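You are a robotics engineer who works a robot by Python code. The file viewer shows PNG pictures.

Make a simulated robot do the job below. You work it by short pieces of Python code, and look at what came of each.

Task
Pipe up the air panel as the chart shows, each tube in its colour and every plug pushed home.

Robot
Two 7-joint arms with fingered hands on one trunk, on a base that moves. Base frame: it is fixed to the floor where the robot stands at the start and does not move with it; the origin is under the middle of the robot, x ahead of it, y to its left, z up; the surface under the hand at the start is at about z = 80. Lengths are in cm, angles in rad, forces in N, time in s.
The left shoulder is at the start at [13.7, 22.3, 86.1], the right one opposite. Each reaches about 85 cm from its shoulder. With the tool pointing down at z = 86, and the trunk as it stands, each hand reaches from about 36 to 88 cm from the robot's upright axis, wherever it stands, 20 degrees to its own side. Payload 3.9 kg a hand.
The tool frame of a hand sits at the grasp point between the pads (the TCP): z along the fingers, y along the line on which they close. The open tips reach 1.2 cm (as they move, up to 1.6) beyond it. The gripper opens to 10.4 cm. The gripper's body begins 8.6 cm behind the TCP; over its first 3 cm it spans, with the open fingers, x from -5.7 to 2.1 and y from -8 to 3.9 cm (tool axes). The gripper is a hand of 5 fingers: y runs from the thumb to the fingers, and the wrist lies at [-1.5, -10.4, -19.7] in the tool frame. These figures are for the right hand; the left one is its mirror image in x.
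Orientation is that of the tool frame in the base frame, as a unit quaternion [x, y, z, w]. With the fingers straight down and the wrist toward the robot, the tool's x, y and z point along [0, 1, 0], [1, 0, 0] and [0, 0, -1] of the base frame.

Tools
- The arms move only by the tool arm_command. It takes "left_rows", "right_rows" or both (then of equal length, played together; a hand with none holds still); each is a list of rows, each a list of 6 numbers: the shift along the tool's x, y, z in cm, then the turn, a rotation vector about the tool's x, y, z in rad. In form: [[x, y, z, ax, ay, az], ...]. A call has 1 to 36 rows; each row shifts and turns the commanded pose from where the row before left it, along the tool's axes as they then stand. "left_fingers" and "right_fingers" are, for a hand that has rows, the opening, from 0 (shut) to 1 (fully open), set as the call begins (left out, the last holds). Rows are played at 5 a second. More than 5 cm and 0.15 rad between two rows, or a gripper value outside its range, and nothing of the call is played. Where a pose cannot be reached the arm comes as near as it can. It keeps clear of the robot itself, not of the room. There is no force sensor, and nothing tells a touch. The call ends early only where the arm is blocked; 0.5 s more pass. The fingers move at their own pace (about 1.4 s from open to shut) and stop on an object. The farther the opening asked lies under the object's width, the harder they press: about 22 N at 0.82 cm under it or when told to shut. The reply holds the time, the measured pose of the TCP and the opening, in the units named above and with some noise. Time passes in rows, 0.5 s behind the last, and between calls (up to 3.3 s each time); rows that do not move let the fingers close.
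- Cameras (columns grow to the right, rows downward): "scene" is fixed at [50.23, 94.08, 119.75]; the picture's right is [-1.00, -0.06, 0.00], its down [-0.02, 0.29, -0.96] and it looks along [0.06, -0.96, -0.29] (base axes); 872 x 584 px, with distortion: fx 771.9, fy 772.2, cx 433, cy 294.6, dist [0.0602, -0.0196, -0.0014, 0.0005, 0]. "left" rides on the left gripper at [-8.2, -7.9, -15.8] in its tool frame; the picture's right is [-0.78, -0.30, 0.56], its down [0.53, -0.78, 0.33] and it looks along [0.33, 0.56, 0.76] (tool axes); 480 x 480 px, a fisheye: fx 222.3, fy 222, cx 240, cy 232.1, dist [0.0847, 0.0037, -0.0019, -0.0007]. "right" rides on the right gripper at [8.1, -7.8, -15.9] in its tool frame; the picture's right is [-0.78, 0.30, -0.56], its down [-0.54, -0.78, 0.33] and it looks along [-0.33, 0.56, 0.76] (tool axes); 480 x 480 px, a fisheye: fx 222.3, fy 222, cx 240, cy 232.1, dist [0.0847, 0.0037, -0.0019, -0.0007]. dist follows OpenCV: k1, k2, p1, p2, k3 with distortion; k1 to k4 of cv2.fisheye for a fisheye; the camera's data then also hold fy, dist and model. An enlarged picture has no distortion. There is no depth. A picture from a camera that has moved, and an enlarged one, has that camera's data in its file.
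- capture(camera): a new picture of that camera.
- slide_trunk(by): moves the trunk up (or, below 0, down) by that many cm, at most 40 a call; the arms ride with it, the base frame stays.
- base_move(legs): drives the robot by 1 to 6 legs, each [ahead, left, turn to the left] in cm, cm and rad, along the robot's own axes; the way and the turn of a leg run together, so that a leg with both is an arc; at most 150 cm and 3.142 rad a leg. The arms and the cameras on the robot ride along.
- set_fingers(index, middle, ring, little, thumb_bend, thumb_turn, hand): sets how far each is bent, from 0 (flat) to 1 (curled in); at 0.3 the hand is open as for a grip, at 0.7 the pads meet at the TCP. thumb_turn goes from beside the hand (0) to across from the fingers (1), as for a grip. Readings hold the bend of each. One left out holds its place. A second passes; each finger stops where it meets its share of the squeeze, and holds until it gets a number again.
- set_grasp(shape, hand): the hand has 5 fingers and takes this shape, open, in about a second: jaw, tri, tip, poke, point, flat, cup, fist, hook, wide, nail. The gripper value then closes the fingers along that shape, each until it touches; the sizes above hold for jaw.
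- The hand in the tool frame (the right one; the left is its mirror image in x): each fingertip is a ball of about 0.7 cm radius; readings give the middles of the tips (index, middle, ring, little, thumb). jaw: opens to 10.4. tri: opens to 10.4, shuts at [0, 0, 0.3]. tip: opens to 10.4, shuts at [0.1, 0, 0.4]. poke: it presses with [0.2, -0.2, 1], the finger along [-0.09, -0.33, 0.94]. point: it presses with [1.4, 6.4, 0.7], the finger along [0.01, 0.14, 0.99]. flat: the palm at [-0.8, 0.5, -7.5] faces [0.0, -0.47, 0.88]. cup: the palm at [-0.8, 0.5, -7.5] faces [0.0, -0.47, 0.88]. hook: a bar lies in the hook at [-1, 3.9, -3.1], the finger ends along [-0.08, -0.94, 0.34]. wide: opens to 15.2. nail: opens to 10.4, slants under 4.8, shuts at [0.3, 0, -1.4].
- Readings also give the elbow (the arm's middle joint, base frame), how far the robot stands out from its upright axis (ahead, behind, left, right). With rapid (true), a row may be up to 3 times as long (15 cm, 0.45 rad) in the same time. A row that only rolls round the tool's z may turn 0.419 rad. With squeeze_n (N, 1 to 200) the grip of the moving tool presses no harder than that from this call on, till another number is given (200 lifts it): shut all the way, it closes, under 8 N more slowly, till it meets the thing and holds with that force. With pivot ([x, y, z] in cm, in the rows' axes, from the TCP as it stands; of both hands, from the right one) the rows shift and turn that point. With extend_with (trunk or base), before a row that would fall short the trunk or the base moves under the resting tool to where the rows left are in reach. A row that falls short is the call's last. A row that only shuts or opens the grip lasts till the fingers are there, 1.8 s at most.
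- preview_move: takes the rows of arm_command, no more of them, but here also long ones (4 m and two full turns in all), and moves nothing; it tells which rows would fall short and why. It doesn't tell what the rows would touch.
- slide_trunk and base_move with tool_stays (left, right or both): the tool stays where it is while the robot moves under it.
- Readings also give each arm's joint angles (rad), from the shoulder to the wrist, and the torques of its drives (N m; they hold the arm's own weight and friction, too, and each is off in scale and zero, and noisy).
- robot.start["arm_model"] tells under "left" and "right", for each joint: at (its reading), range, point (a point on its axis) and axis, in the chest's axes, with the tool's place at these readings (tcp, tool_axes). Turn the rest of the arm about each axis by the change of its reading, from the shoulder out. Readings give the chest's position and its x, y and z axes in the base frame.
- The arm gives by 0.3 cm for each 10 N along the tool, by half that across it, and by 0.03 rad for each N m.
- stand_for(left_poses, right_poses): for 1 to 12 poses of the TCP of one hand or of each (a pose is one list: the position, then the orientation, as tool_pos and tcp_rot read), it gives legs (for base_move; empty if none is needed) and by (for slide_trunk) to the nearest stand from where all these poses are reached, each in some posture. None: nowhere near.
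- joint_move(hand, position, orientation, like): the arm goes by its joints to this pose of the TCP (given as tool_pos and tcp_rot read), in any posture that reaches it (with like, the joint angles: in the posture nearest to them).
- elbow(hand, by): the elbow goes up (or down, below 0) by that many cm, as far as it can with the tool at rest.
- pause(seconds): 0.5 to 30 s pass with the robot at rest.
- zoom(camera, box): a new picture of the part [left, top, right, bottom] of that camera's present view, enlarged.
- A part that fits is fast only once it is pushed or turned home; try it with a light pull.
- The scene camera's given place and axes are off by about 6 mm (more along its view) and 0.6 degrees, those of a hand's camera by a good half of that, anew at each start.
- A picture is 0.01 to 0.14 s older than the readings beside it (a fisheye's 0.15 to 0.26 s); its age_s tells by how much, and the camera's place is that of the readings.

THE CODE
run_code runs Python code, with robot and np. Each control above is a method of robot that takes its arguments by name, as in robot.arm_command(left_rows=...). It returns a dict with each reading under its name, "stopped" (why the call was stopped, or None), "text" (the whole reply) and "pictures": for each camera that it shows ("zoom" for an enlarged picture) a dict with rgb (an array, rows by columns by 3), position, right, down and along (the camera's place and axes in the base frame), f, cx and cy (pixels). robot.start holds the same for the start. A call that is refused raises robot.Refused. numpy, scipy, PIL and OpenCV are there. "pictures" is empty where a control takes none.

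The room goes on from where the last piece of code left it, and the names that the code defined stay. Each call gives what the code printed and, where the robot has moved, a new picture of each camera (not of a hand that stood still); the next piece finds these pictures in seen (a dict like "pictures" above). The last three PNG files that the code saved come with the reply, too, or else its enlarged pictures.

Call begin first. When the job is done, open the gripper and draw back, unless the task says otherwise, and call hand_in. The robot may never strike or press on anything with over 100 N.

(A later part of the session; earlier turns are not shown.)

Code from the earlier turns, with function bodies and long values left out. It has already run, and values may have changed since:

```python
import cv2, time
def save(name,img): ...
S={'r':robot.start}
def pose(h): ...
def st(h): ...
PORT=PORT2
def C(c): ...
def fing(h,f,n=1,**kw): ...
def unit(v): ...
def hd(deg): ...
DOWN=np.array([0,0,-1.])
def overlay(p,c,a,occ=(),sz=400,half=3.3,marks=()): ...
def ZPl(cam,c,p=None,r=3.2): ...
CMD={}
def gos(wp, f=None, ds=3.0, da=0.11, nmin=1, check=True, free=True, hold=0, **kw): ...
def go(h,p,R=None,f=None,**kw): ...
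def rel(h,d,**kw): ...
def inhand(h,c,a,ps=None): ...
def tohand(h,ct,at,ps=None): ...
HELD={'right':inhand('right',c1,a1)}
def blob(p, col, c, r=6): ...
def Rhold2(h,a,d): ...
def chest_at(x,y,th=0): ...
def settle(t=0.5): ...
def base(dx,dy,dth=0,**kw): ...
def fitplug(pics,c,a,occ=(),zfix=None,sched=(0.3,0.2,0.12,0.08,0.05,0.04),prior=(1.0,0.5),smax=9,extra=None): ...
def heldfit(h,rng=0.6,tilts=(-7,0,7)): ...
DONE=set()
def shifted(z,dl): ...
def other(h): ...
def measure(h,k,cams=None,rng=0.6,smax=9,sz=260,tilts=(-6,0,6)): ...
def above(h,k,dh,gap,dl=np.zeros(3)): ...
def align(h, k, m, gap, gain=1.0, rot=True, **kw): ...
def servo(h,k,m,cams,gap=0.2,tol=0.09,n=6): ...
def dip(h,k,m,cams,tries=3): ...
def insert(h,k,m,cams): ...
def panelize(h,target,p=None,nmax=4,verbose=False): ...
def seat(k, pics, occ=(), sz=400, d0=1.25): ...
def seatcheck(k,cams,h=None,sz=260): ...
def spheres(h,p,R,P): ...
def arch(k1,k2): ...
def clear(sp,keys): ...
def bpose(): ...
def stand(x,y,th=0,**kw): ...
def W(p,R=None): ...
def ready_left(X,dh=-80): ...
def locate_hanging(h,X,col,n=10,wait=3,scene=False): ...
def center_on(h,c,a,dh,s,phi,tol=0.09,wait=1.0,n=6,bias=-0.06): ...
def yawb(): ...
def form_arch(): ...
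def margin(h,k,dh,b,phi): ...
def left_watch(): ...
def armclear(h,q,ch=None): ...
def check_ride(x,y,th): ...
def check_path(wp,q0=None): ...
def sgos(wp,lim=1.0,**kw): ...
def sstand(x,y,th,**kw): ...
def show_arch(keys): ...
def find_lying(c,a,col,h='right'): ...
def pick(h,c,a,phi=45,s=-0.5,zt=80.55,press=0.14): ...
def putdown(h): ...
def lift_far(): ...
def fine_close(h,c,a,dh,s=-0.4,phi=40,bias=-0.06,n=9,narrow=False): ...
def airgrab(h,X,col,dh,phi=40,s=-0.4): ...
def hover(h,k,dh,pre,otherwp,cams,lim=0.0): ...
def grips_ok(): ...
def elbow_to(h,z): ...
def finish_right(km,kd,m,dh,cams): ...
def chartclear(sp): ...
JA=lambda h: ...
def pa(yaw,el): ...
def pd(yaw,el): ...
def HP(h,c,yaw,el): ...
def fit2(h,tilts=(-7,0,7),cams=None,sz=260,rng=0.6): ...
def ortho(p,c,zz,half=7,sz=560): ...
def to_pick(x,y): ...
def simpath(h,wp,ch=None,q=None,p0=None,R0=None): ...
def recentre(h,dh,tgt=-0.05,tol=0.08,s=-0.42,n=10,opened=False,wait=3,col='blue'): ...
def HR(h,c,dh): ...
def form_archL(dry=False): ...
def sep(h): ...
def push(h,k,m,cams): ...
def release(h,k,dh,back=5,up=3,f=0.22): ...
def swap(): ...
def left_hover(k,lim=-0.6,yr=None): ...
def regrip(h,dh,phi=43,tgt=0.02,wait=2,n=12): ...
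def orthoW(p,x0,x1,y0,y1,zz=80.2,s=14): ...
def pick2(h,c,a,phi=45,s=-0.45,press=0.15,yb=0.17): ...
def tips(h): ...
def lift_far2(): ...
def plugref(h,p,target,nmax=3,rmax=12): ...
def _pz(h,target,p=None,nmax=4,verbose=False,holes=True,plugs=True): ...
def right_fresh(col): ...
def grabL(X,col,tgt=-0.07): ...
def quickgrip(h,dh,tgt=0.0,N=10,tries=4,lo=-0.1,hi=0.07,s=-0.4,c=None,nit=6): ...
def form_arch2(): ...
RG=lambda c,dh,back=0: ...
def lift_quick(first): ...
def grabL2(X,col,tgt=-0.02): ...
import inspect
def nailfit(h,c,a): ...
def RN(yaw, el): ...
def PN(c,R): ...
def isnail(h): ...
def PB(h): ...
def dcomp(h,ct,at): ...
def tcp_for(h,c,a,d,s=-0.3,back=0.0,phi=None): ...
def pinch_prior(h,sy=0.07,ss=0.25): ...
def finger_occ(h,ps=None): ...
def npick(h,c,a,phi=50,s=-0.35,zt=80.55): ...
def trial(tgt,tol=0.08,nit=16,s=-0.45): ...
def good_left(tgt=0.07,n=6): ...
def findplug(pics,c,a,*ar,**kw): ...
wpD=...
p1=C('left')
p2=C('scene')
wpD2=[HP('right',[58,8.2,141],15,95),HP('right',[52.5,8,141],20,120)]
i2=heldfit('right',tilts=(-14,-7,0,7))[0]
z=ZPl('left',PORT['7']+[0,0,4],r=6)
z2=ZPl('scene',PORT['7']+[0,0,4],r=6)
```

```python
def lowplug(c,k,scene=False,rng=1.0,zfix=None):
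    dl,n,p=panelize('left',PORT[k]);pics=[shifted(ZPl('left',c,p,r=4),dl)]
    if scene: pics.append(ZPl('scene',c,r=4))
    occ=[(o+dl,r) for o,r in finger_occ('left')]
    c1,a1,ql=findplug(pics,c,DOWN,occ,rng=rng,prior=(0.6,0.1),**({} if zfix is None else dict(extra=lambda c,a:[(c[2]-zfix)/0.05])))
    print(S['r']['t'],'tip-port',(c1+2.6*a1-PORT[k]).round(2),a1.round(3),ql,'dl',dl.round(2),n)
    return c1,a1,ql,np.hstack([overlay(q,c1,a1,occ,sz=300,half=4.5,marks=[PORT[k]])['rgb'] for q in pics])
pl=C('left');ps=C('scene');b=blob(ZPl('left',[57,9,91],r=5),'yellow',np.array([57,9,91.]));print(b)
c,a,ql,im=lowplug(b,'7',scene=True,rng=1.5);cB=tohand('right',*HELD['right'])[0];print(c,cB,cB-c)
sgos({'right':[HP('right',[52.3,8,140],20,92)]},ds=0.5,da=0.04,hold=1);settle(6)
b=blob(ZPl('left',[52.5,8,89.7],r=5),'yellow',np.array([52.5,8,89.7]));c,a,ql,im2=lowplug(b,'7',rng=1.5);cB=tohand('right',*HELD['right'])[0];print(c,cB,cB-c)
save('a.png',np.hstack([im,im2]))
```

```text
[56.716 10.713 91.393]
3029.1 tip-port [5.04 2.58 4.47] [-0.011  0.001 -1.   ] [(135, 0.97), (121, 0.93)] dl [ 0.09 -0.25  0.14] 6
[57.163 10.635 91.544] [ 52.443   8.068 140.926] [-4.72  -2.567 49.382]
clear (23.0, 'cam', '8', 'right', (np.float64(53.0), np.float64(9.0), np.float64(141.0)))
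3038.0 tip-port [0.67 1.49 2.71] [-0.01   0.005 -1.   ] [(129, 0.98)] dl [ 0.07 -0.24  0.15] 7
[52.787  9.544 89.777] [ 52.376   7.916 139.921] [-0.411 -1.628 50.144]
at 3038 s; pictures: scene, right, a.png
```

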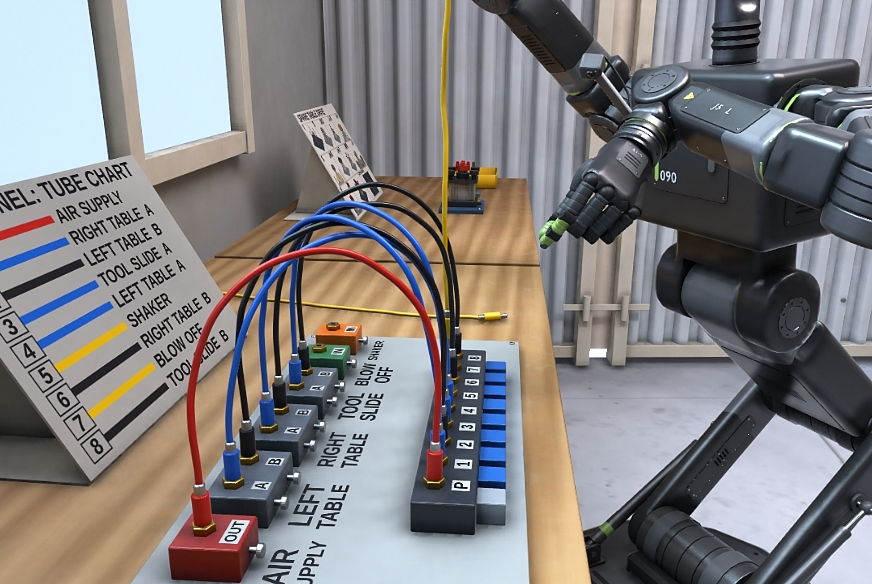

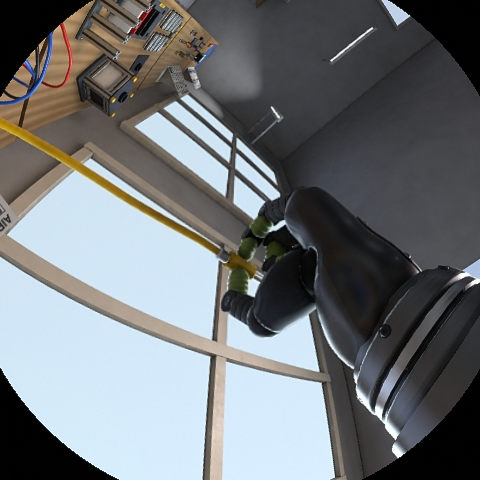

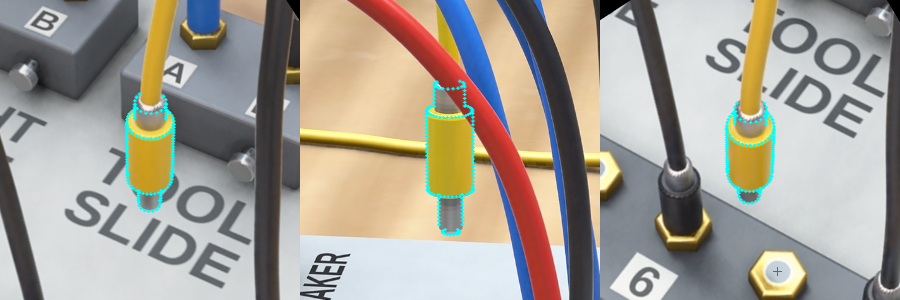

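```python
k='7'
p,R=tcp_for('left',PORT[k]+[0,0,3.0],DOWN,hd(-3),s=-0.45,back=3.5,phi=40)
sgos({'left':[(p+[-2,0,3],R),(p,R)],'right':[(CMD['right']['p']+[-0.67,-1.49,-1.8],None)]},f={'left':0.2},lim=0.3,ds=1.0,nmin=6,hold=1);settle(4)
c=PORT[k]+[0,0,3.5];ims=[]
for i in range(5):
    c0=c;c,a,ql,im=lowplug(c,k,rng=1.0);settle(0.7);c2,a,ql,im=lowplug(c,k,rng=0.6);ims.append(im)
    e=PORT[k]+[0,0,0.4]-(c2+2.6*DOWN)
    if np.linalg.norm(c2-c)>0.1: settle(2);continue
    if np.hypot(*e[:2])<0.1: break
    rel('right',e*0.8,ds=0.3,nmin=3,hold=1,free=False);settle(2.5);c=c2+e*0.8
save('a.png',np.hstack(ims[-3:]))
```

```text
clear (2.8, 'ix', '6', 'left', (np.float64(48.0), np.float64(8.0), np.float64(88.0)))
3045.8 tip-port [ 0.64 -0.18  0.99] [-0.019 -0.    -1.   ] [(131, 0.95)] dl [ 0.1  -0.1   0.08] 6
3046.5 tip-port [ 0.65 -0.17  0.97] [-0.02 -0.   -1.  ] [(130, 0.95)] dl [ 0.1  -0.1   0.08] 6
3049.9 tip-port [-0.16  0.25  0.45] [-0.016  0.    -1.   ] [(130, 0.97)] dl [ 0.1  -0.09  0.07] 6
3050.6 tip-port [-0.15  0.25  0.44] [-0.015  0.001 -1.   ] [(131, 0.95)] dl [ 0.1  -0.1   0.07] 6
3054.0 tip-port [-0.08  0.13  0.46] [-0.017  0.001 -1.   ] [(131, 0.95)] dl [ 0.11 -0.1   0.07] 6
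3054.7 tip-port [-0.08  0.14  0.46] [-0.017  0.002 -1.   ] [(130, 0.95)] dl [ 0.1  -0.09  0.08] 6
3058.1 tip-port [-0.02  0.02  0.42] [-0.016  0.002 -1.   ] [(132, 0.95)] dl [ 0.11 -0.09  0.08] 5
3058.8 tip-port [-0.02  0.03  0.41] [-0.016  0.002 -1.   ] [(132, 0.94)] dl [ 0.11 -0.09  0.08] 5
at 3059 s; pictures: scene, right, left, a.png
```

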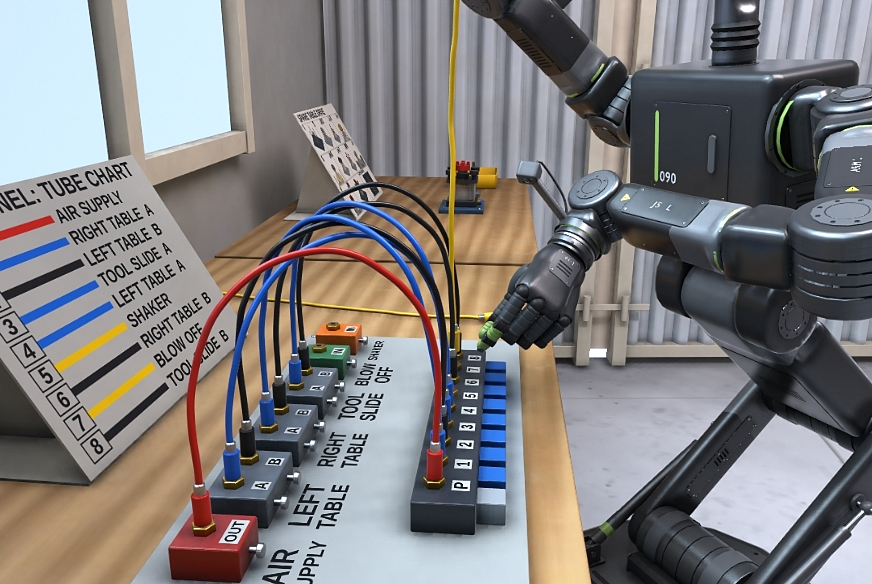

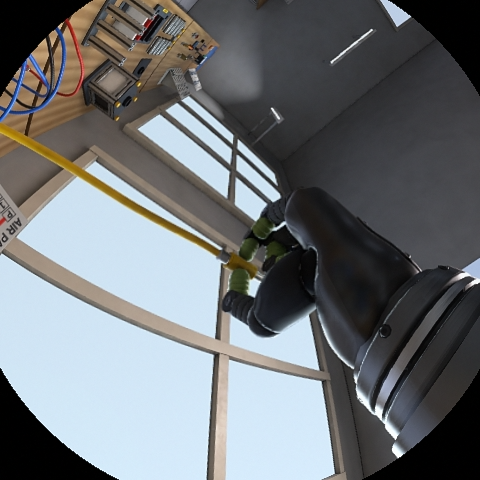

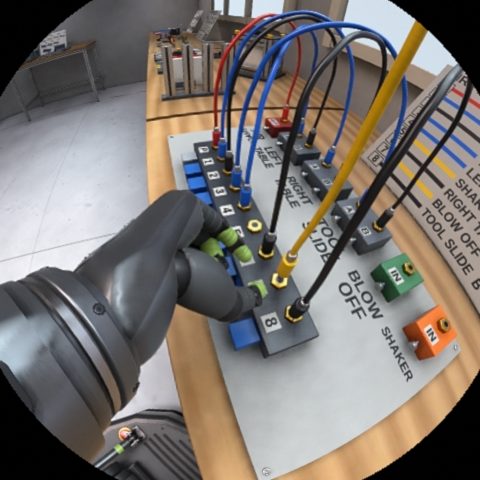

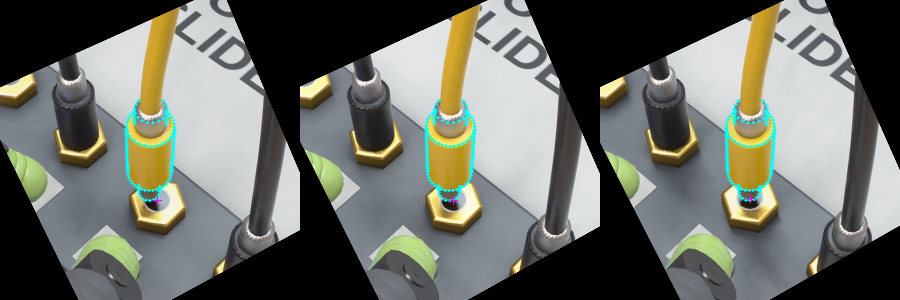

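```python
ims=[]
for dz in (0.7,0.7):
    rel('right',[0,0,-dz],ds=0.12,hold=1,free=False);settle(1);c=c2+[0,0,-dz];c2,a,ql,im=lowplug(c,k,rng=0.6);ims.append(im)
save('a.png',np.hstack(ims))
```

```text
3061.4 tip-port [ 0.4   0.37 -0.06] [-0.012 -0.014 -1.   ] [(107, 0.92)] dl [ 0.11 -0.1   0.08] 5
3063.9 tip-port [ 0.51  0.48 -0.12] [-0.033 -0.049 -0.998] [(105, 0.9)] dl [ 0.1  -0.11  0.1 ] 6
at 3064 s; pictures: scene, right, a.png
```

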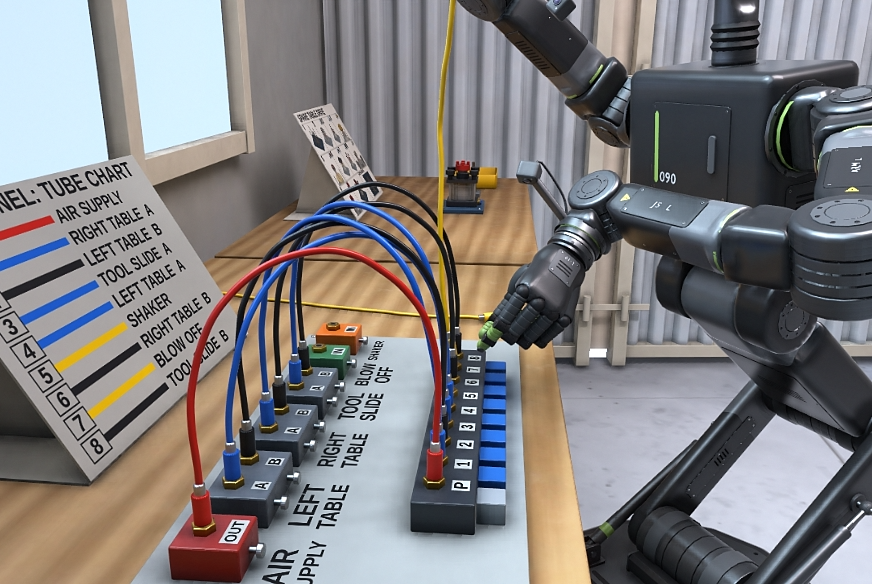

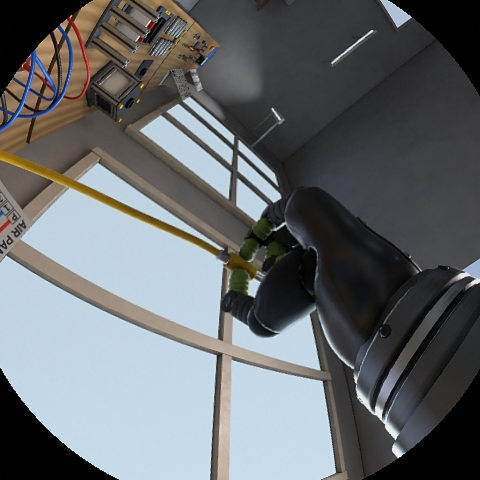

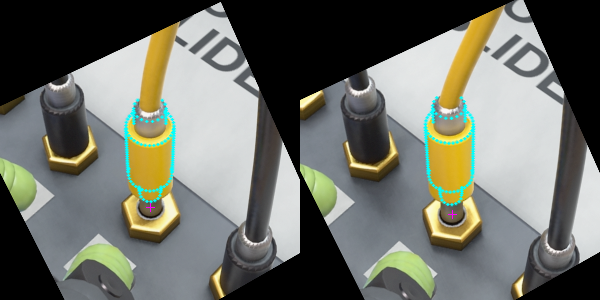

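```python
dl,n,p=panelize('left',PORT[k]);z=shifted(ZPl('left',PORT[k]+[0,0,2],p,r=2.6),dl)
res=[]
for h0 in (0.3,0,-0.3):
    for tl in ([0,0,-1],[-0.08,-0.08,-1],[0.08,0.08,-1]):
        a0=unit(tl);c1,a1,ql=fitplug([z],PORT[k]+[0,0,h0]-2.6*a0,a0,(),sched=(0.15,0.1,0.07,0.05,0.04),prior=(0.3,0.1));print(h0,(c1+2.6*a1-PORT[k]).round(2),a1.round(2),ql);res.append((ql[0][0]*ql[0][1],c1,a1))
_,c1,a1=max(res,key=lambda x:x[0])
save('a.png',np.hstack([z['rgb'],overlay(z,c1,a1,(),sz=480,half=3.2,marks=[PORT[k]])['rgb']]))
```

```text
0.3 [0.16 0.15 0.17] [ 0.01 -0.01 -1.  ] [(112, 0.79)]
0.3 [-0.08 -0.07  0.1 ] [-0.14 -0.15 -0.98] [(132, 0.96)]
0.3 [-0.19 -0.1   0.25] [ 0.05  0.07 -1.  ] [(70, 0.71)]
0 [-0.01  0.01 -0.22] [-0.02 -0.03 -1.  ] [(105, 0.71)]
0 [ 0.2   0.19 -0.14] [-0.03 -0.05 -1.  ] [(114, 0.93)]
0 [ 0.01 -0.   -0.17] [ 0.09  0.07 -0.99] [(77, 0.7)]
-0.3 [ 0.14  0.1  -0.53] [ 0.02 -0.01 -1.  ] [(92, 0.82)]
-0.3 [ 0.09  0.07 -0.46] [-0.07 -0.09 -0.99] [(111, 0.9)]
-0.3 [ 0.11  0.11 -0.47] [ 0.1   0.07 -0.99] [(81, 0.58)]
at 3064 s; pictures: a.png
```

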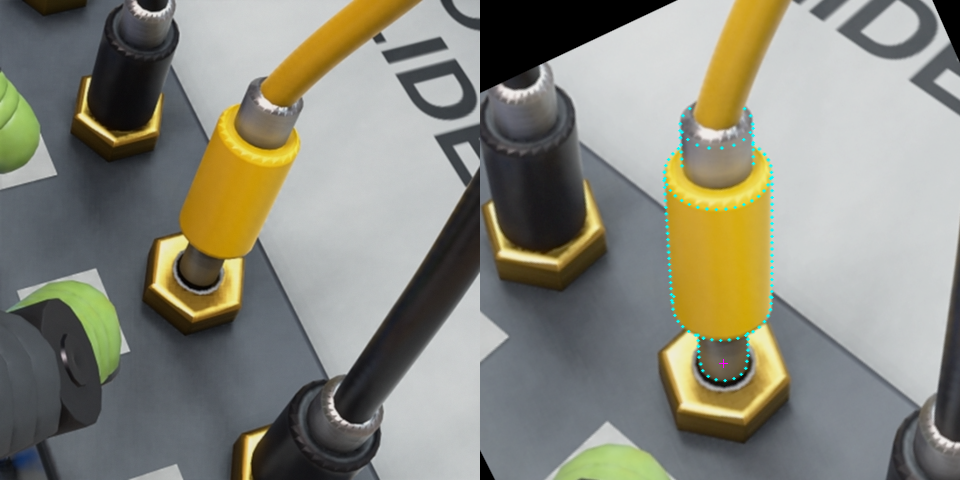

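```python
def standfit(k,tip0=0.0,r=3.0):
    dl,n,p=panelize('left',PORT[k]);z=shifted(ZPl('left',PORT[k]+[0,0,2],p,r=r),dl);res=[];occ=[(o+dl,r_) for o,r_ in finger_occ('left')]
    for h0 in (tip0+0.25,tip0,tip0-0.3):
        for tl in ([0,0,-1],[-0.1,-0.1,-1],[0.1,0.1,-1],[0.1,-0.1,-1],[-0.1,0.1,-1]):
            a0=unit(tl);c1,a1,ql=fitplug([z],PORT[k]+[0,0,h0]-2.6*a0,a0,occ,sched=(0.15,0.1,0.07,0.05,0.04),prior=(0.3,0.1));res.append((ql[0][0]*ql[0][1],c1,a1,ql))
    _,c1,a1,ql=max(res,key=lambda x:x[0]);print(S['r']['t'],'tip-port',(c1+2.6*a1-PORT[k]).round(2),a1.round(3),ql)
    return c1,a1,dl,overlay(z,c1,a1,occ,sz=320,half=3.5,marks=[PORT[k]])['rgb']
rel('right',[0,0,0.8],ds=0.12,hold=1,free=False);settle(1.5)
c1,a1,dl,im=standfit(k);save('a.png',im)
```

```text
3067.1 tip-port [-0.09 -0.06  0.02] [-0.025 -0.05  -0.998] [(129, 0.94)]
at 3067 s; pictures: scene, right, a.png
```

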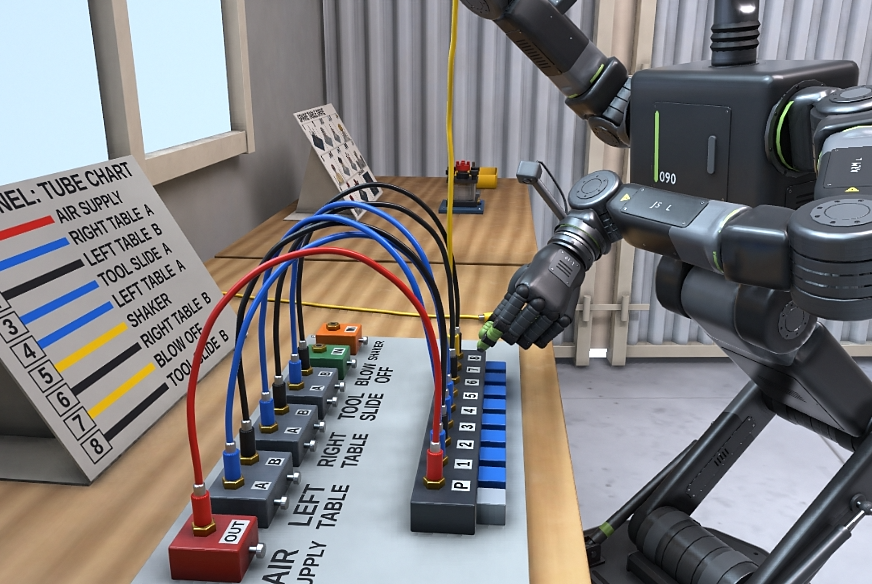

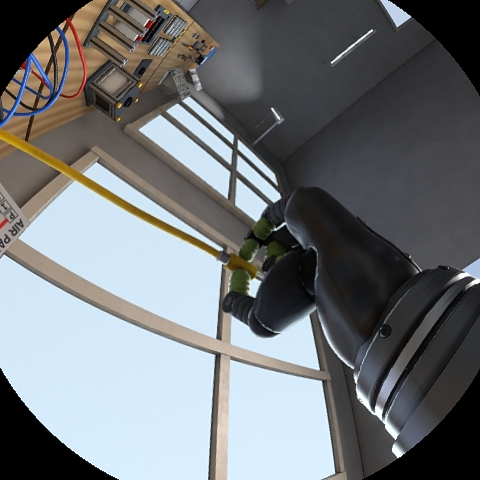

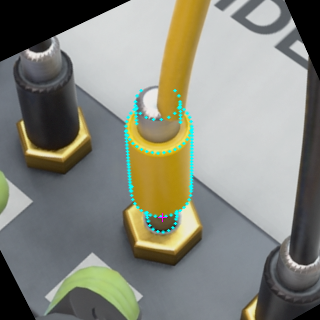

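```python
def around(k,zc,dl,s=-0.45,tgt=0.05,n=4,dh=-3):
    h='left';cw=PORT[k]+[0,0,zc]
    p,R=tcp_for(h,cw-dl,DOWN,hd(dh),s=s,back=2.0,phi=40);go(h,p,R,f=0.18,ds=0.7,hold=1);settle(0.5)
    p,R=tcp_for(h,cw-dl,DOWN,hd(dh),s=s,back=tgt+0.1,phi=40);go(h,p,R,ds=0.4,hold=1,free=False);settle(0.6)
    for i in range(n):
        dl,nn,pp=panelize(h,PORT[k]);z=shifted(ZPl(h,cw,pp),dl);occ=[(o+dl,r) for o,r in finger_occ(h)]
        c1,a1,ql=findplug([z],cw,DOWN,occ,rng=0.4,prior=(0.3,0.08),extra=lambda c,a:[(c[2]-cw[2])/0.08])
        t=inhand(h,cw-dl,DOWN);d=dcomp(h,*t);t1=inhand(h,c1-dl,a1);print(S['r']['t'],'axis of port:',d,'y %.2f'%t[0][1],'| plug',dcomp(h,*t1),'y %.2f'%t1[0][1],(c1-cw).round(2),a1.round(2),ql,nn)
        ey=t[0][1]+0.05
        if abs(d['off']-tgt)<0.08 and abs(ey)<0.12 and abs(d['s']-s)<0.2: break
        if i<n-1: rel(h,0.65*(hd(dh)*(d['off']-tgt)+pose(h)[1][:,1]*ey+np.array([0,0,d['s']-s])),ds=0.3,hold=1,free=False);settle(0.6)
    save('a.png',overlay(z,c1,a1,occ,sz=360,half=3.8,marks=[PORT[k]])['rgb']);return t1
t1=around(k,2.6,dl)
```

```text
3070.9 axis of port: {'off': 0.16, 's': -0.47, 'phi': 40.0, 'sep': 3.45} y -0.17 | plug {'off': 0.22, 's': -0.47, 'phi': 41.6, 'sep': 3.45} y -0.25 [ 0.04 -0.08 -0.  ] [-0.03  0.02 -1.  ] [(98, 0.97)] 3
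3072.0 axis of port: {'off': 0.0, 's': -0.36, 'phi': 40.0, 'sep': 3.45} y -0.19 | plug {'off': 0.05, 's': -0.35, 'phi': 41.8, 'sep': 3.45} y -0.29 [ 0.03 -0.1   0.  ] [-0.03  0.01 -1.  ] [(96, 0.99)] 3
3073.1 axis of port: {'off': 0.05, 's': -0.6, 'phi': 40.0, 'sep': 3.45} y 0.18 | plug {'off': 0.11, 's': -0.59, 'phi': 41.8, 'sep': 3.45} y 0.08 [ 0.04 -0.1   0.  ] [-0.03  0.01 -1.  ] [(106, 0.94)] 2
3074.2 axis of port: {'off': 0.15, 's': -0.32, 'phi': 40.0, 'sep': 3.45} y -0.14 | plug {'off': 0.2, 's': -0.32, 'phi': 42.2, 'sep': 3.45} y -0.22 [ 0.03 -0.08 -0.01] [-0.04 -0.   -1.  ] [(100, 0.91)] 3
at 3074 s; pictures: scene, left, a.png
```

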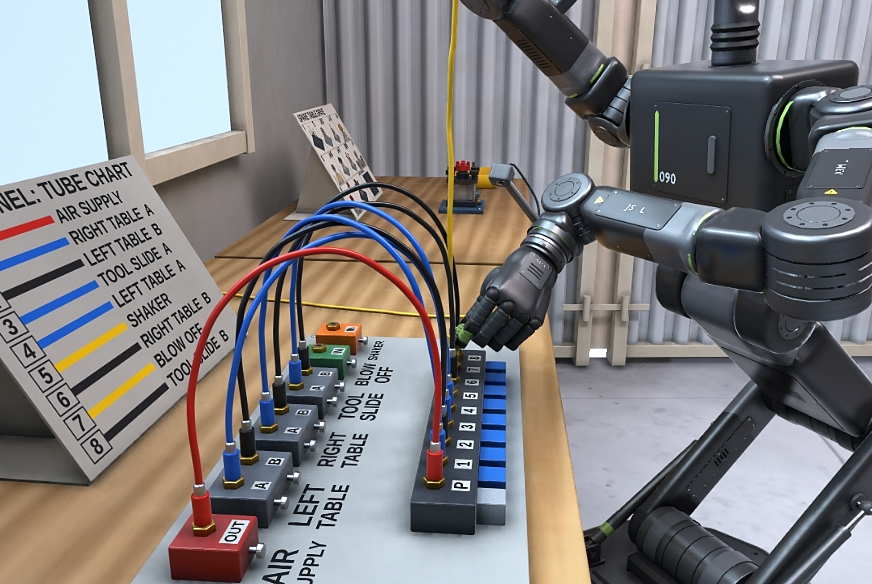

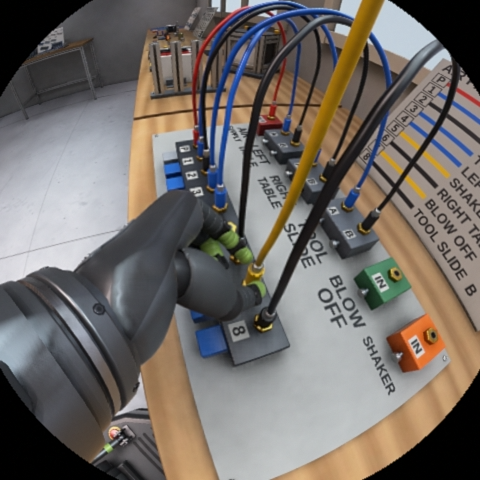

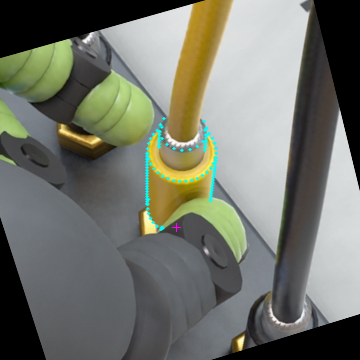

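```python
def trim(k,zc,s=-0.45,tgt=0.05,n=8,dh=-3,h='left'):
    cw=PORT[k]+[0,0,zc]
    for i in range(n):
        dl,nn,pp=panelize(h,PORT[k]);z=shifted(ZPl(h,cw,pp),dl);occ=[(o+dl,r) for o,r in finger_occ(h)]
        c1,a1,ql=findplug([z],cw,DOWN,occ,rng=0.4,prior=(0.3,0.08),extra=lambda c,a:[(c[2]-cw[2])/0.08])
        t1=inhand(h,c1-dl,a1);d=dcomp(h,*t1);ey=inhand(h,(c1+cw)/2-dl,DOWN)[0][1]+0.05;print(S['r']['t'],d,'y %.2f'%ey,(c1-cw).round(2),a1.round(2),ql,nn)
        if ql[0][0]*ql[0][1]>70 and abs(d['off']-tgt)<0.08 and abs(ey)<0.14 and abs(d['s']-s)<0.22: return t1
        rel(h,0.45*(hd(dh)*(d['off']-tgt)+pose(h)[1][:,1]*ey+np.array([0,0,d['s']-s])),ds=0.3,hold=1,free=False);settle(0.6)
    raise RuntimeError('not trimmed')
def push_hang(k,t1,depth0=0.0):
    h='left';HELD[h]=t1;fing(h,0,3,squeeze_n=5);fing(h,0,2,squeeze_n=200);i0=heldfit(h)[0];d=dcomp(h,*HELD[h])
    if not(-0.25<d['off']<0.3 and d['sep']>2.05): save('a.png',i0);print('bad pinch');return False
    def both(dz,dr):
        gos({h:[(CMD[h]['p']+[0,0,-dz],None)],'right':[(CMD['right']['p']+[0,0,-dr],None)]},ds=0.17,nmin=int(np.ceil(max(dz,dr)/0.17)),hold=2,free=False);settle(0.5);lag=pose(h)[0]-CMD[h]['p'];print('  lag',lag.round(2),'sep %.2f'%sep(h));return lag
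    z0=pose(h)[0][2]
    if depth0<0.5:
        lag=both(0.7,1.2)
        if lag[2]>0.35 or sep(h)<1.9: print('not entering');save('a.png',np.hstack([i0,heldfit(h)[0]]));return False
        lag=both(1.3-depth0,1.0)
    else: lag=both(2.0-depth0,1.3-depth0)
    for i in range(2):
        if lag[2]>0.55 or sep(h)<1.9: break
        lag=both(0.3,0.0)
    print('travel',z0-pose(h)[0][2]);rel(h,[0,0,max(lag[2]-0.05,0)],ds=0.3,hold=1,free=False)
    if sep(h)>1.9: save('a.png',np.hstack([i0,heldfit(h)[0]]))
    return True
t1=trim(k,2.6);ok=push_hang(k,t1)
```

```text
3074.2 {'off': 0.2, 's': -0.33, 'phi': 42.2, 'sep': 3.45} y -0.13 [ 0.03 -0.08 -0.01] [-0.04  0.   -1.  ] [(100, 0.9)] 3
3075.5 {'off': 0.27, 's': -0.47, 'phi': 41.6, 'sep': 3.45} y 0.02 [ 0.05 -0.07  0.  ] [-0.03  0.02 -1.  ] [(101, 0.97)] 3
3076.7 {'off': 0.05, 's': -0.5, 'phi': 41.7, 'sep': 3.45} y -0.08 [ 0.04 -0.1   0.  ] [-0.03  0.02 -1.  ] [(97, 0.98)] 3
left 3079.0 [ 0.08 -0.14  0.95] [ 0.7  -0.01  0.71] [(83, 0.96)] {'off': 0.28, 's': -0.47, 'phi': 44.7, 'sep': 2.08}
  lag [-0.02  0.1   0.36] sep 1.98
not entering
left 3081.6 [-0.01 -0.1   0.94] [ 0.76 -0.06  0.65] [(72, 0.99)] {'off': 0.37, 's': -0.37, 'phi': 49.3, 'sep': 1.98}
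at 3082 s; pictures: scene, right, left, a.png
```

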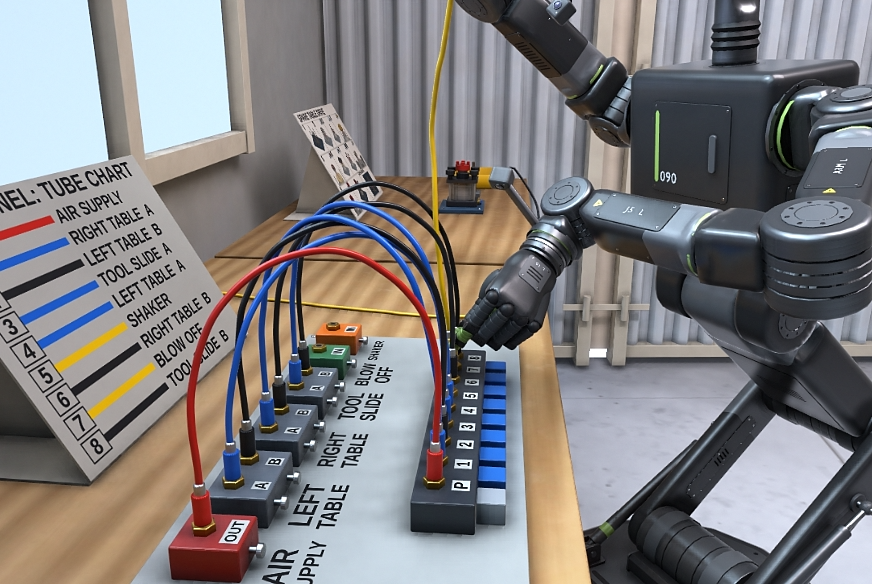

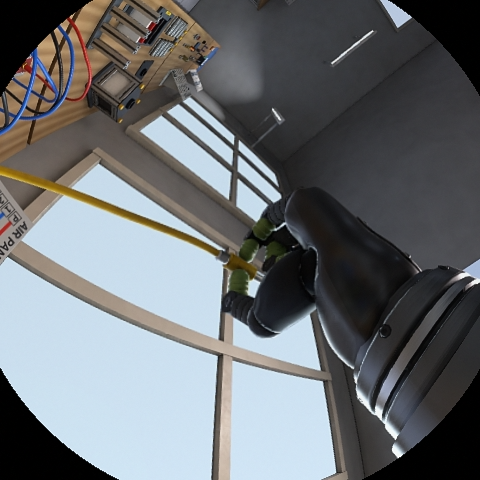

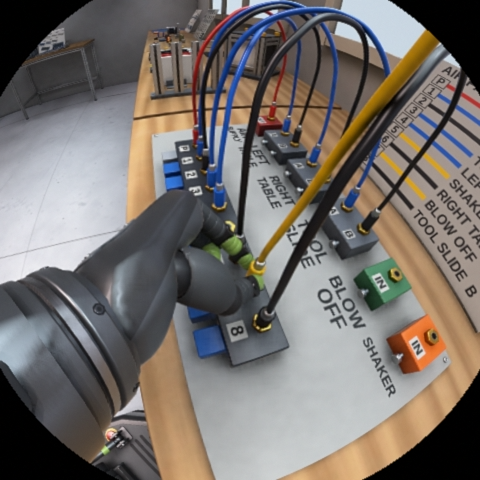

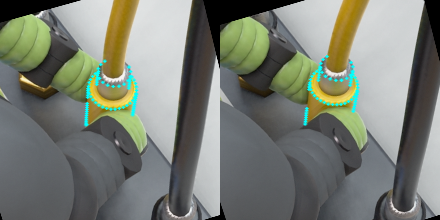

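```python
rel('left',[0,0,0.3],ds=0.3,free=False)
gos({'left':[(CMD['left']['p'],None)],'right':[(CMD['right']['p']+[0,0,0.9],None)]},f={'left':0.18},ds=0.3,nmin=3,hold=1,free=False);HELD.pop('left')
go('left',CMD['left']['p']-hd(-3)*3.5+[0,0,0.5],ds=0.7,hold=1);settle(1.5)
c1,a1,dl,im=standfit(k);z=ZPl('left',PORT[k]+[0,0,1.0],r=1.8);z2=ZPl('scene',PORT[k]+[0,0,2],r=3)
save('a.png',np.hstack([cv2.resize(im,(480,480)),z['rgb'],cv2.resize(z2['rgb'],(717,480))]))
```

```text
3087.0 tip-port [-0.06 -0.06 -0.2 ] [-0.075 -0.006 -0.997] [(129, 0.93)]
at 3087 s; pictures: scene, right, left, a.png
```

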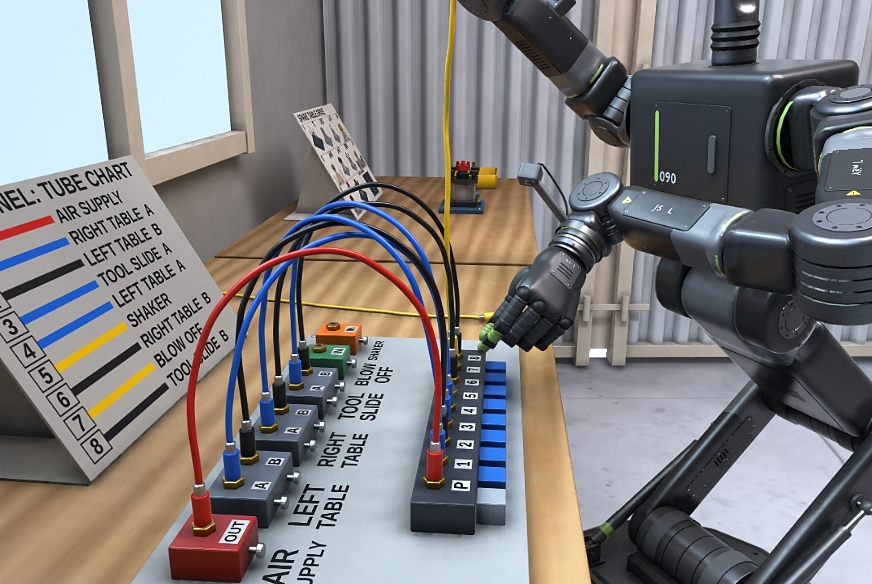

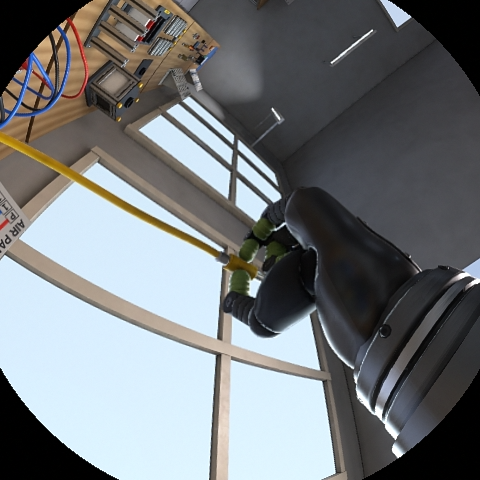

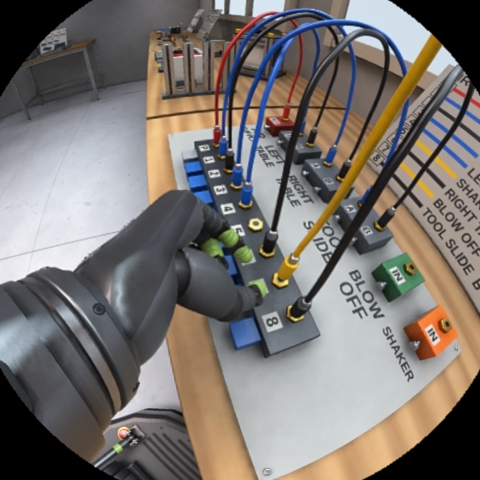

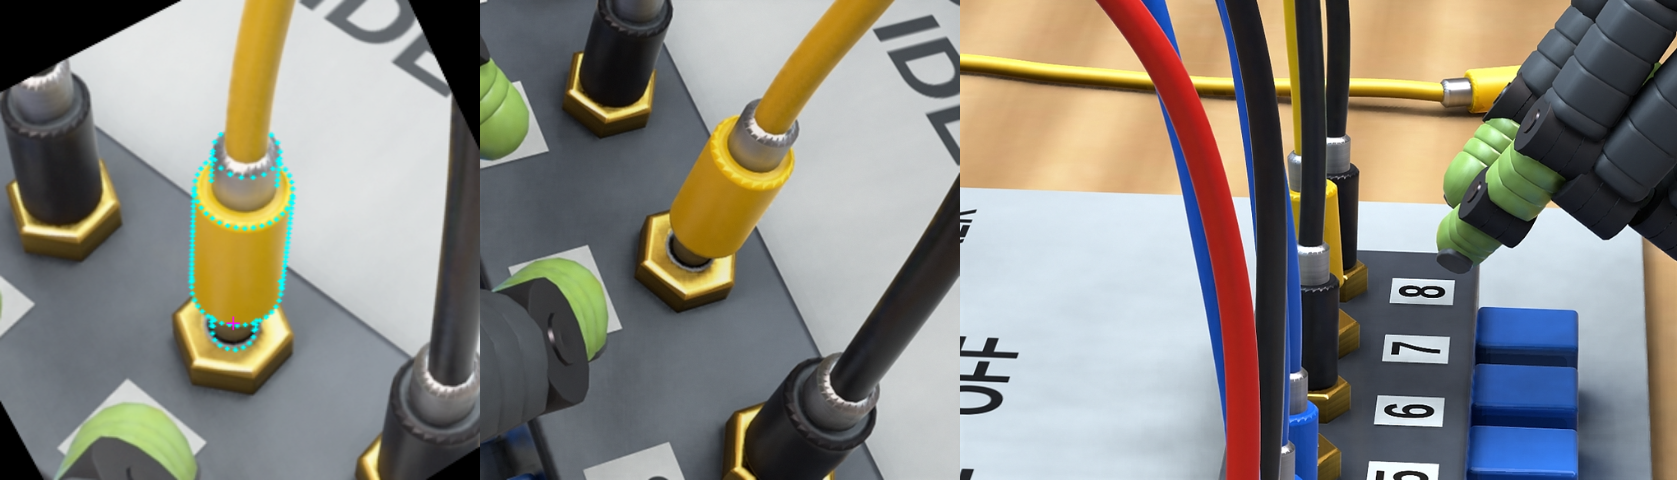

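```python
rel('right',[-3.5,0,0],ds=0.4,hold=1,free=False);settle(2)
c1,a1,dl,im=standfit(k,-0.25);save('b.png',im)
def onport(k,zc,h='left'):
    cw=PORT[k]+[0,0,zc];dl,nn,pp=panelize(h,PORT[k]);z=shifted(ZPl(h,cw,pp),dl);occ=[(o+dl,r) for o,r in finger_occ(h)]
    if h in HELD:
        ex0=pinch_prior(h,sy=0.07,ss=0.4);ex=lambda c,a:list(ex0(c-dl,a))+[(c[2]-cw[2])/0.15]+list(((c+(c[2]-PORT[k][2])*a)-PORT[k])[:2]/0.1)
    else: ex=lambda c,a:[(c[2]-cw[2])/0.08]+list(((c+(c[2]-PORT[k][2])*a)-PORT[k])[:2]/0.1)
    c1,a1,ql=findplug([z],cw,DOWN,occ,rng=0.45,prior=(0.3,0.1),extra=ex);t=inhand(h,c1-dl,a1);d=dcomp(h,*t)
    print(S['r']['t'],d,'y %.2f'%t[0][1],'sleeve-axis',(c1-cw).round(2),a1.round(2),ql,nn)
    return dict(t=t,d=d,e=c1-cw,a=a1,q=ql[0][0]*ql[0][1],im=overlay(z,c1,a1,occ,sz=240,half=3.5,marks=[PORT[k]])['rgb'])
def pinch_on(k,zc,tgt=0.0,s=-0.45,dh=-3,h='left',tries=5):
    ims=[]
    for j in range(tries):
        for i in range(7):
            o=onport(k,zc);ey=o['t'][0][1]-0.03;d=o['d']
            if o['q']>70 and abs(d['off']-tgt)<0.08 and abs(ey)<0.15 and abs(d['s']-s)<0.22: break
            rel(h,0.5*(hd(dh)*(d['off']-tgt)+pose(h)[1][:,1]*ey+np.array([0,0,d['s']-s])),ds=0.3,hold=1,free=False);settle(0.6)
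        else: continue
        fing(h,0,3,squeeze_n=5);HELD[h]=o['t'];o=onport(k,zc);ims.append(o['im']);HELD[h]=o['t']
        if -0.07<=o['d']['off']<=0.13:
            fing(h,0,2,squeeze_n=200);o=onport(k,zc);ims.append(o['im']);HELD[h]=o['t']
            if -0.15<=o['d']['off']<=0.2: save('a.png',np.hstack(ims[-4:]));return o
        print('reopen');fing(h,0.18,2);HELD.pop(h);settle(0.8)
    if ims: save('a.png',np.hstack(ims[-4:]))
    raise RuntimeError('no pinch')
zc=c1[2]-PORT[k][2];print(zc)
t1=around(k,zc,dl,tgt=0.0,n=1)
o=pinch_on(k,zc)
```

```text
3091.0 tip-port [-0.02 -0.03 -0.29] [-0.064 -0.009 -0.998] [(130, 0.93)]
2.3014727925078233
3095.0 axis of port: {'off': 0.09, 's': -0.71, 'phi': 40.2, 'sep': 3.48} y -0.29 | plug {'off': 0.3, 's': -0.69, 'phi': 43.6, 'sep': 3.48} y -0.25 [0.17 0.03 0.  ] [-0.06 -0.   -1.  ] [(91, 0.93)] 3
3095.0 {'off': 0.29, 's': -0.69, 'phi': 43.9, 'sep': 3.48} y -0.27 sleeve-axis [0.16 0.02 0.  ] [-0.06 -0.01 -1.  ] [(90, 0.91)] 3
3096.3 {'off': -0.01, 's': -0.33, 'phi': 44.2, 'sep': 3.48} y 0.04 sleeve-axis [0.14 0.03 0.  ] [-0.07 -0.01 -1.  ] [(104, 0.94)] 2
3098.0 {'off': -0.03, 's': -0.27, 'phi': 43.7, 'sep': 2.62} y -0.07 sleeve-axis [ 0.13 -0.06  0.05] [-0.06  0.02 -1.  ] [(90, 0.98)] 3
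3098.9 {'off': 0.0, 's': -0.24, 'phi': 44.6, 'sep': 2.33} y -0.03 sleeve-axis [ 0.17 -0.06  0.08] [-0.08  0.01 -1.  ] [(88, 0.98)] 3
at 3099 s; pictures: scene, right, left, b.png, a.png
```

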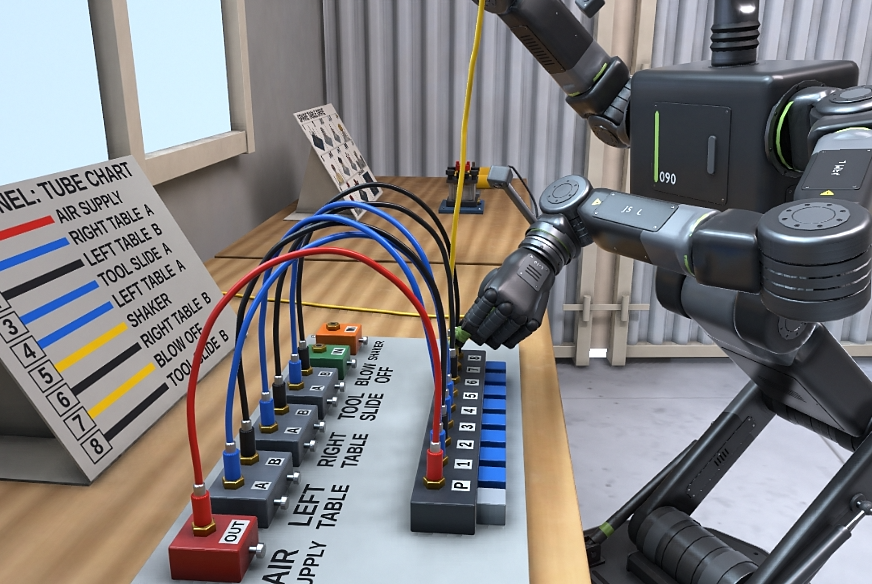

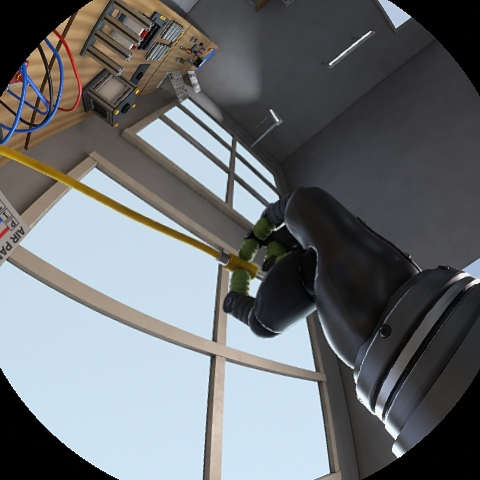

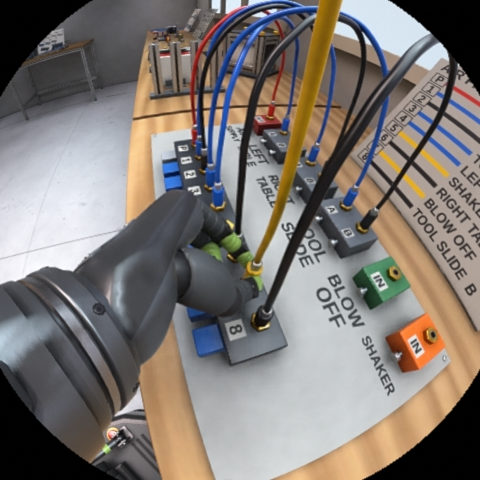

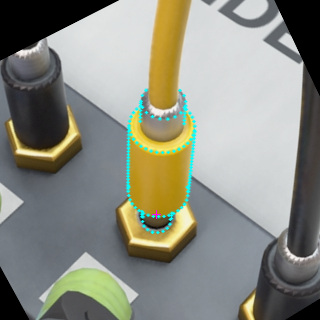

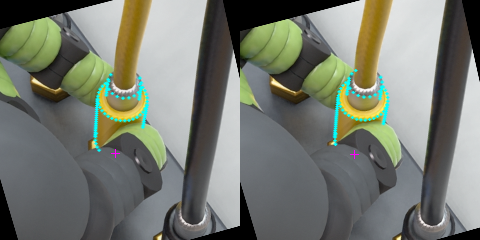

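```python
def push_on(k,zc,o,h='left'):
    ims=[]
    for i in range(3):
        if np.hypot(*o['e'][:2])<0.08: break
        rel(h,-o['e']*[1,1,0]*(1.0 if i==0 else 0.7),ds=0.15,hold=1,free=False);settle(0.5);o=onport(k,zc);HELD[h]=o['t'];ims.append(o['im'])
        if sep(h)<1.9: print('LOST');return False
    def both(dz,dr):
        gos({h:[(CMD[h]['p']+[0,0,-dz],None)],'right':[(CMD['right']['p']+[0,0,-dr],None)]},ds=0.17,nmin=int(np.ceil(max(dz,dr)/0.17)),hold=2,free=False);settle(0.5);lag=pose(h)[0]-CMD[h]['p'];print('  lag',lag.round(2),'sep %.2f'%sep(h));return lag
    z0=pose(h)[0][2];need=zc-1.27
    lag=both(0.5,0.9);o=onport(k,zc-(z0-pose(h)[0][2]));ims.append(o['im'])
    if sep(h)<1.9 or lag[2]>0.4: print('stuck');save('a.png',np.hstack(ims));return False
    HELD[h]=o['t'];lag=both(need-0.5+0.7,need-0.5)
    for i in range(2):
        if lag[2]>0.6 or sep(h)<1.9: break
        lag=both(0.3,0.0)
    print('travel %.2f of %.2f'%(z0-pose(h)[0][2],need));rel(h,[0,0,max(lag[2]-0.05,0)],ds=0.3,hold=1,free=False)
    save('a.png',np.hstack(ims));return True
ok=push_on(k,zc,o)
if ok:
    fing('left',0.18,2);HELD.pop('left');go('left',CMD['left']['p']-hd(-3)*4+[0,0,1.5],ds=0.7,hold=1);settle()
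    d,im=seatcheck(k,['left'],'left');save('b.png',im)
```

```text
3100.2 {'off': 0.09, 's': -0.28, 'phi': 41.9, 'sep': 2.32} y -0.06 sleeve-axis [0.07 0.03 0.08] [-0.03 -0.02 -1.  ] [(89, 0.97)] 3
  lag [-0.1  -0.    0.12] sep 2.22
3102.4 {'off': 0.32, 's': -0.24, 'phi': 40.2, 'sep': 2.22} y 0.06 sleeve-axis [-0.07 -0.05  0.11] [ 0. -0. -1.] [(88, 0.99)] 4
  lag [0.02 0.01 0.64] sep 2.23
travel 1.07 of 1.03
7 depth 1.34 [-0.039 -0.022 -0.999] [(115, 0.93)]
at 3111 s; pictures: scene, right, left, a.png, b.png
```

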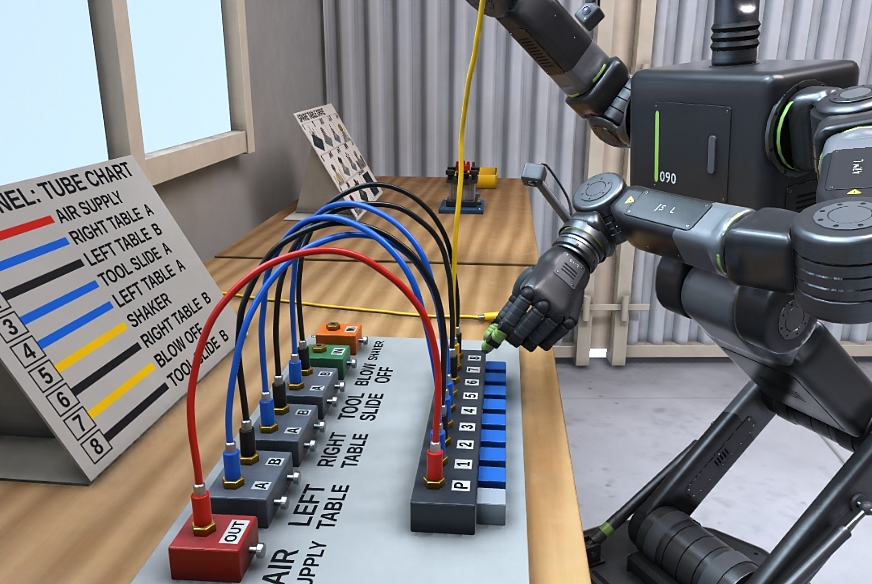

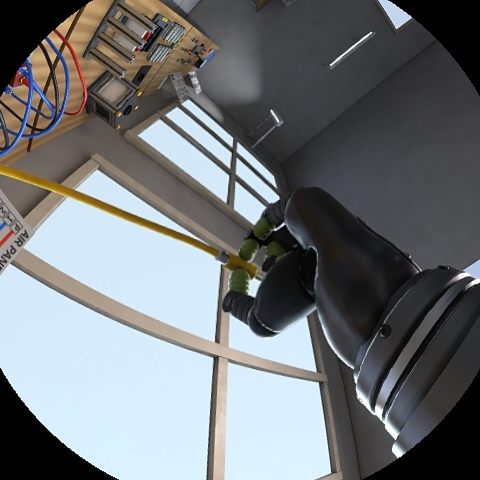

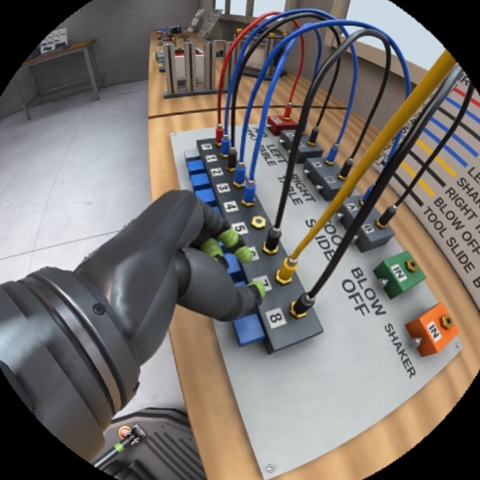

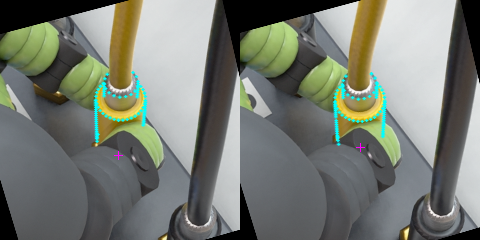

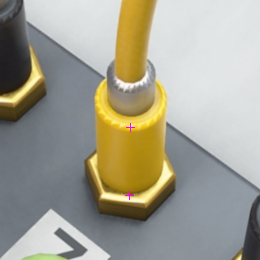

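```python
DONE.add('7')
go('left',CMD['left']['p']+[-5,2,5],ds=1.5,hold=1)
print(tohand('right',*HELD['right']));ims=[heldfit('right')[0]]
wp=[HP('right',[47.5,6.3,134.0],20,133)]
for o_ in simpath('right',wp)[-1:]: print(o_)
sgos({'right':wp},ds=0.5,da=0.05,hold=1);settle(2);ims.append(heldfit('right')[0])
fing('right',0,2,squeeze_n=8)
for i in range(4):
    settle(3);ims.append(heldfit('right',tilts=(-14,-7,0,7,14))[0])
    if sep('right')<1.9 or dcomp('right',*HELD['right'])['off']>0.6: break
fing('right',0,2,squeeze_n=200)
save('a.png',np.hstack(ims))
```

```text
(array([ 47.787,   6.366, 135.099]), array([-0.034, -0.011,  0.999]))
right 3112.2 [ 0.14 -0.15 -0.91] [-1.    0.05 -0.  ] [(105, 0.79)] {'off': 0.53, 's': -0.16, 'phi': 90.1, 'sep': 2.33}
([48.0, 7.0, 135.0], [2.21, 0.18, -1.75, 1.85, -0.29, -1.18, 0.1], 0.0, [50.0, -35.0, 127.0])
clear (16.0, 'cam', '8', 'right', (np.float64(48.0), np.float64(7.0), np.float64(135.0)))
right 3117.7 [ 0.37 -0.15 -0.87] [-1.    0.07 -0.  ] [(108, 0.87)] {'off': 0.57, 's': 0.07, 'phi': 90.0, 'sep': 2.33}
right 3121.6 [ 0.37 -0.12 -0.81] [-1.    0.01  0.02] [(103, 0.92)] {'off': 0.63, 's': 0.06, 'phi': 89.0, 'sep': 2.38}
at 3122 s; pictures: scene, right, left, a.png
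```

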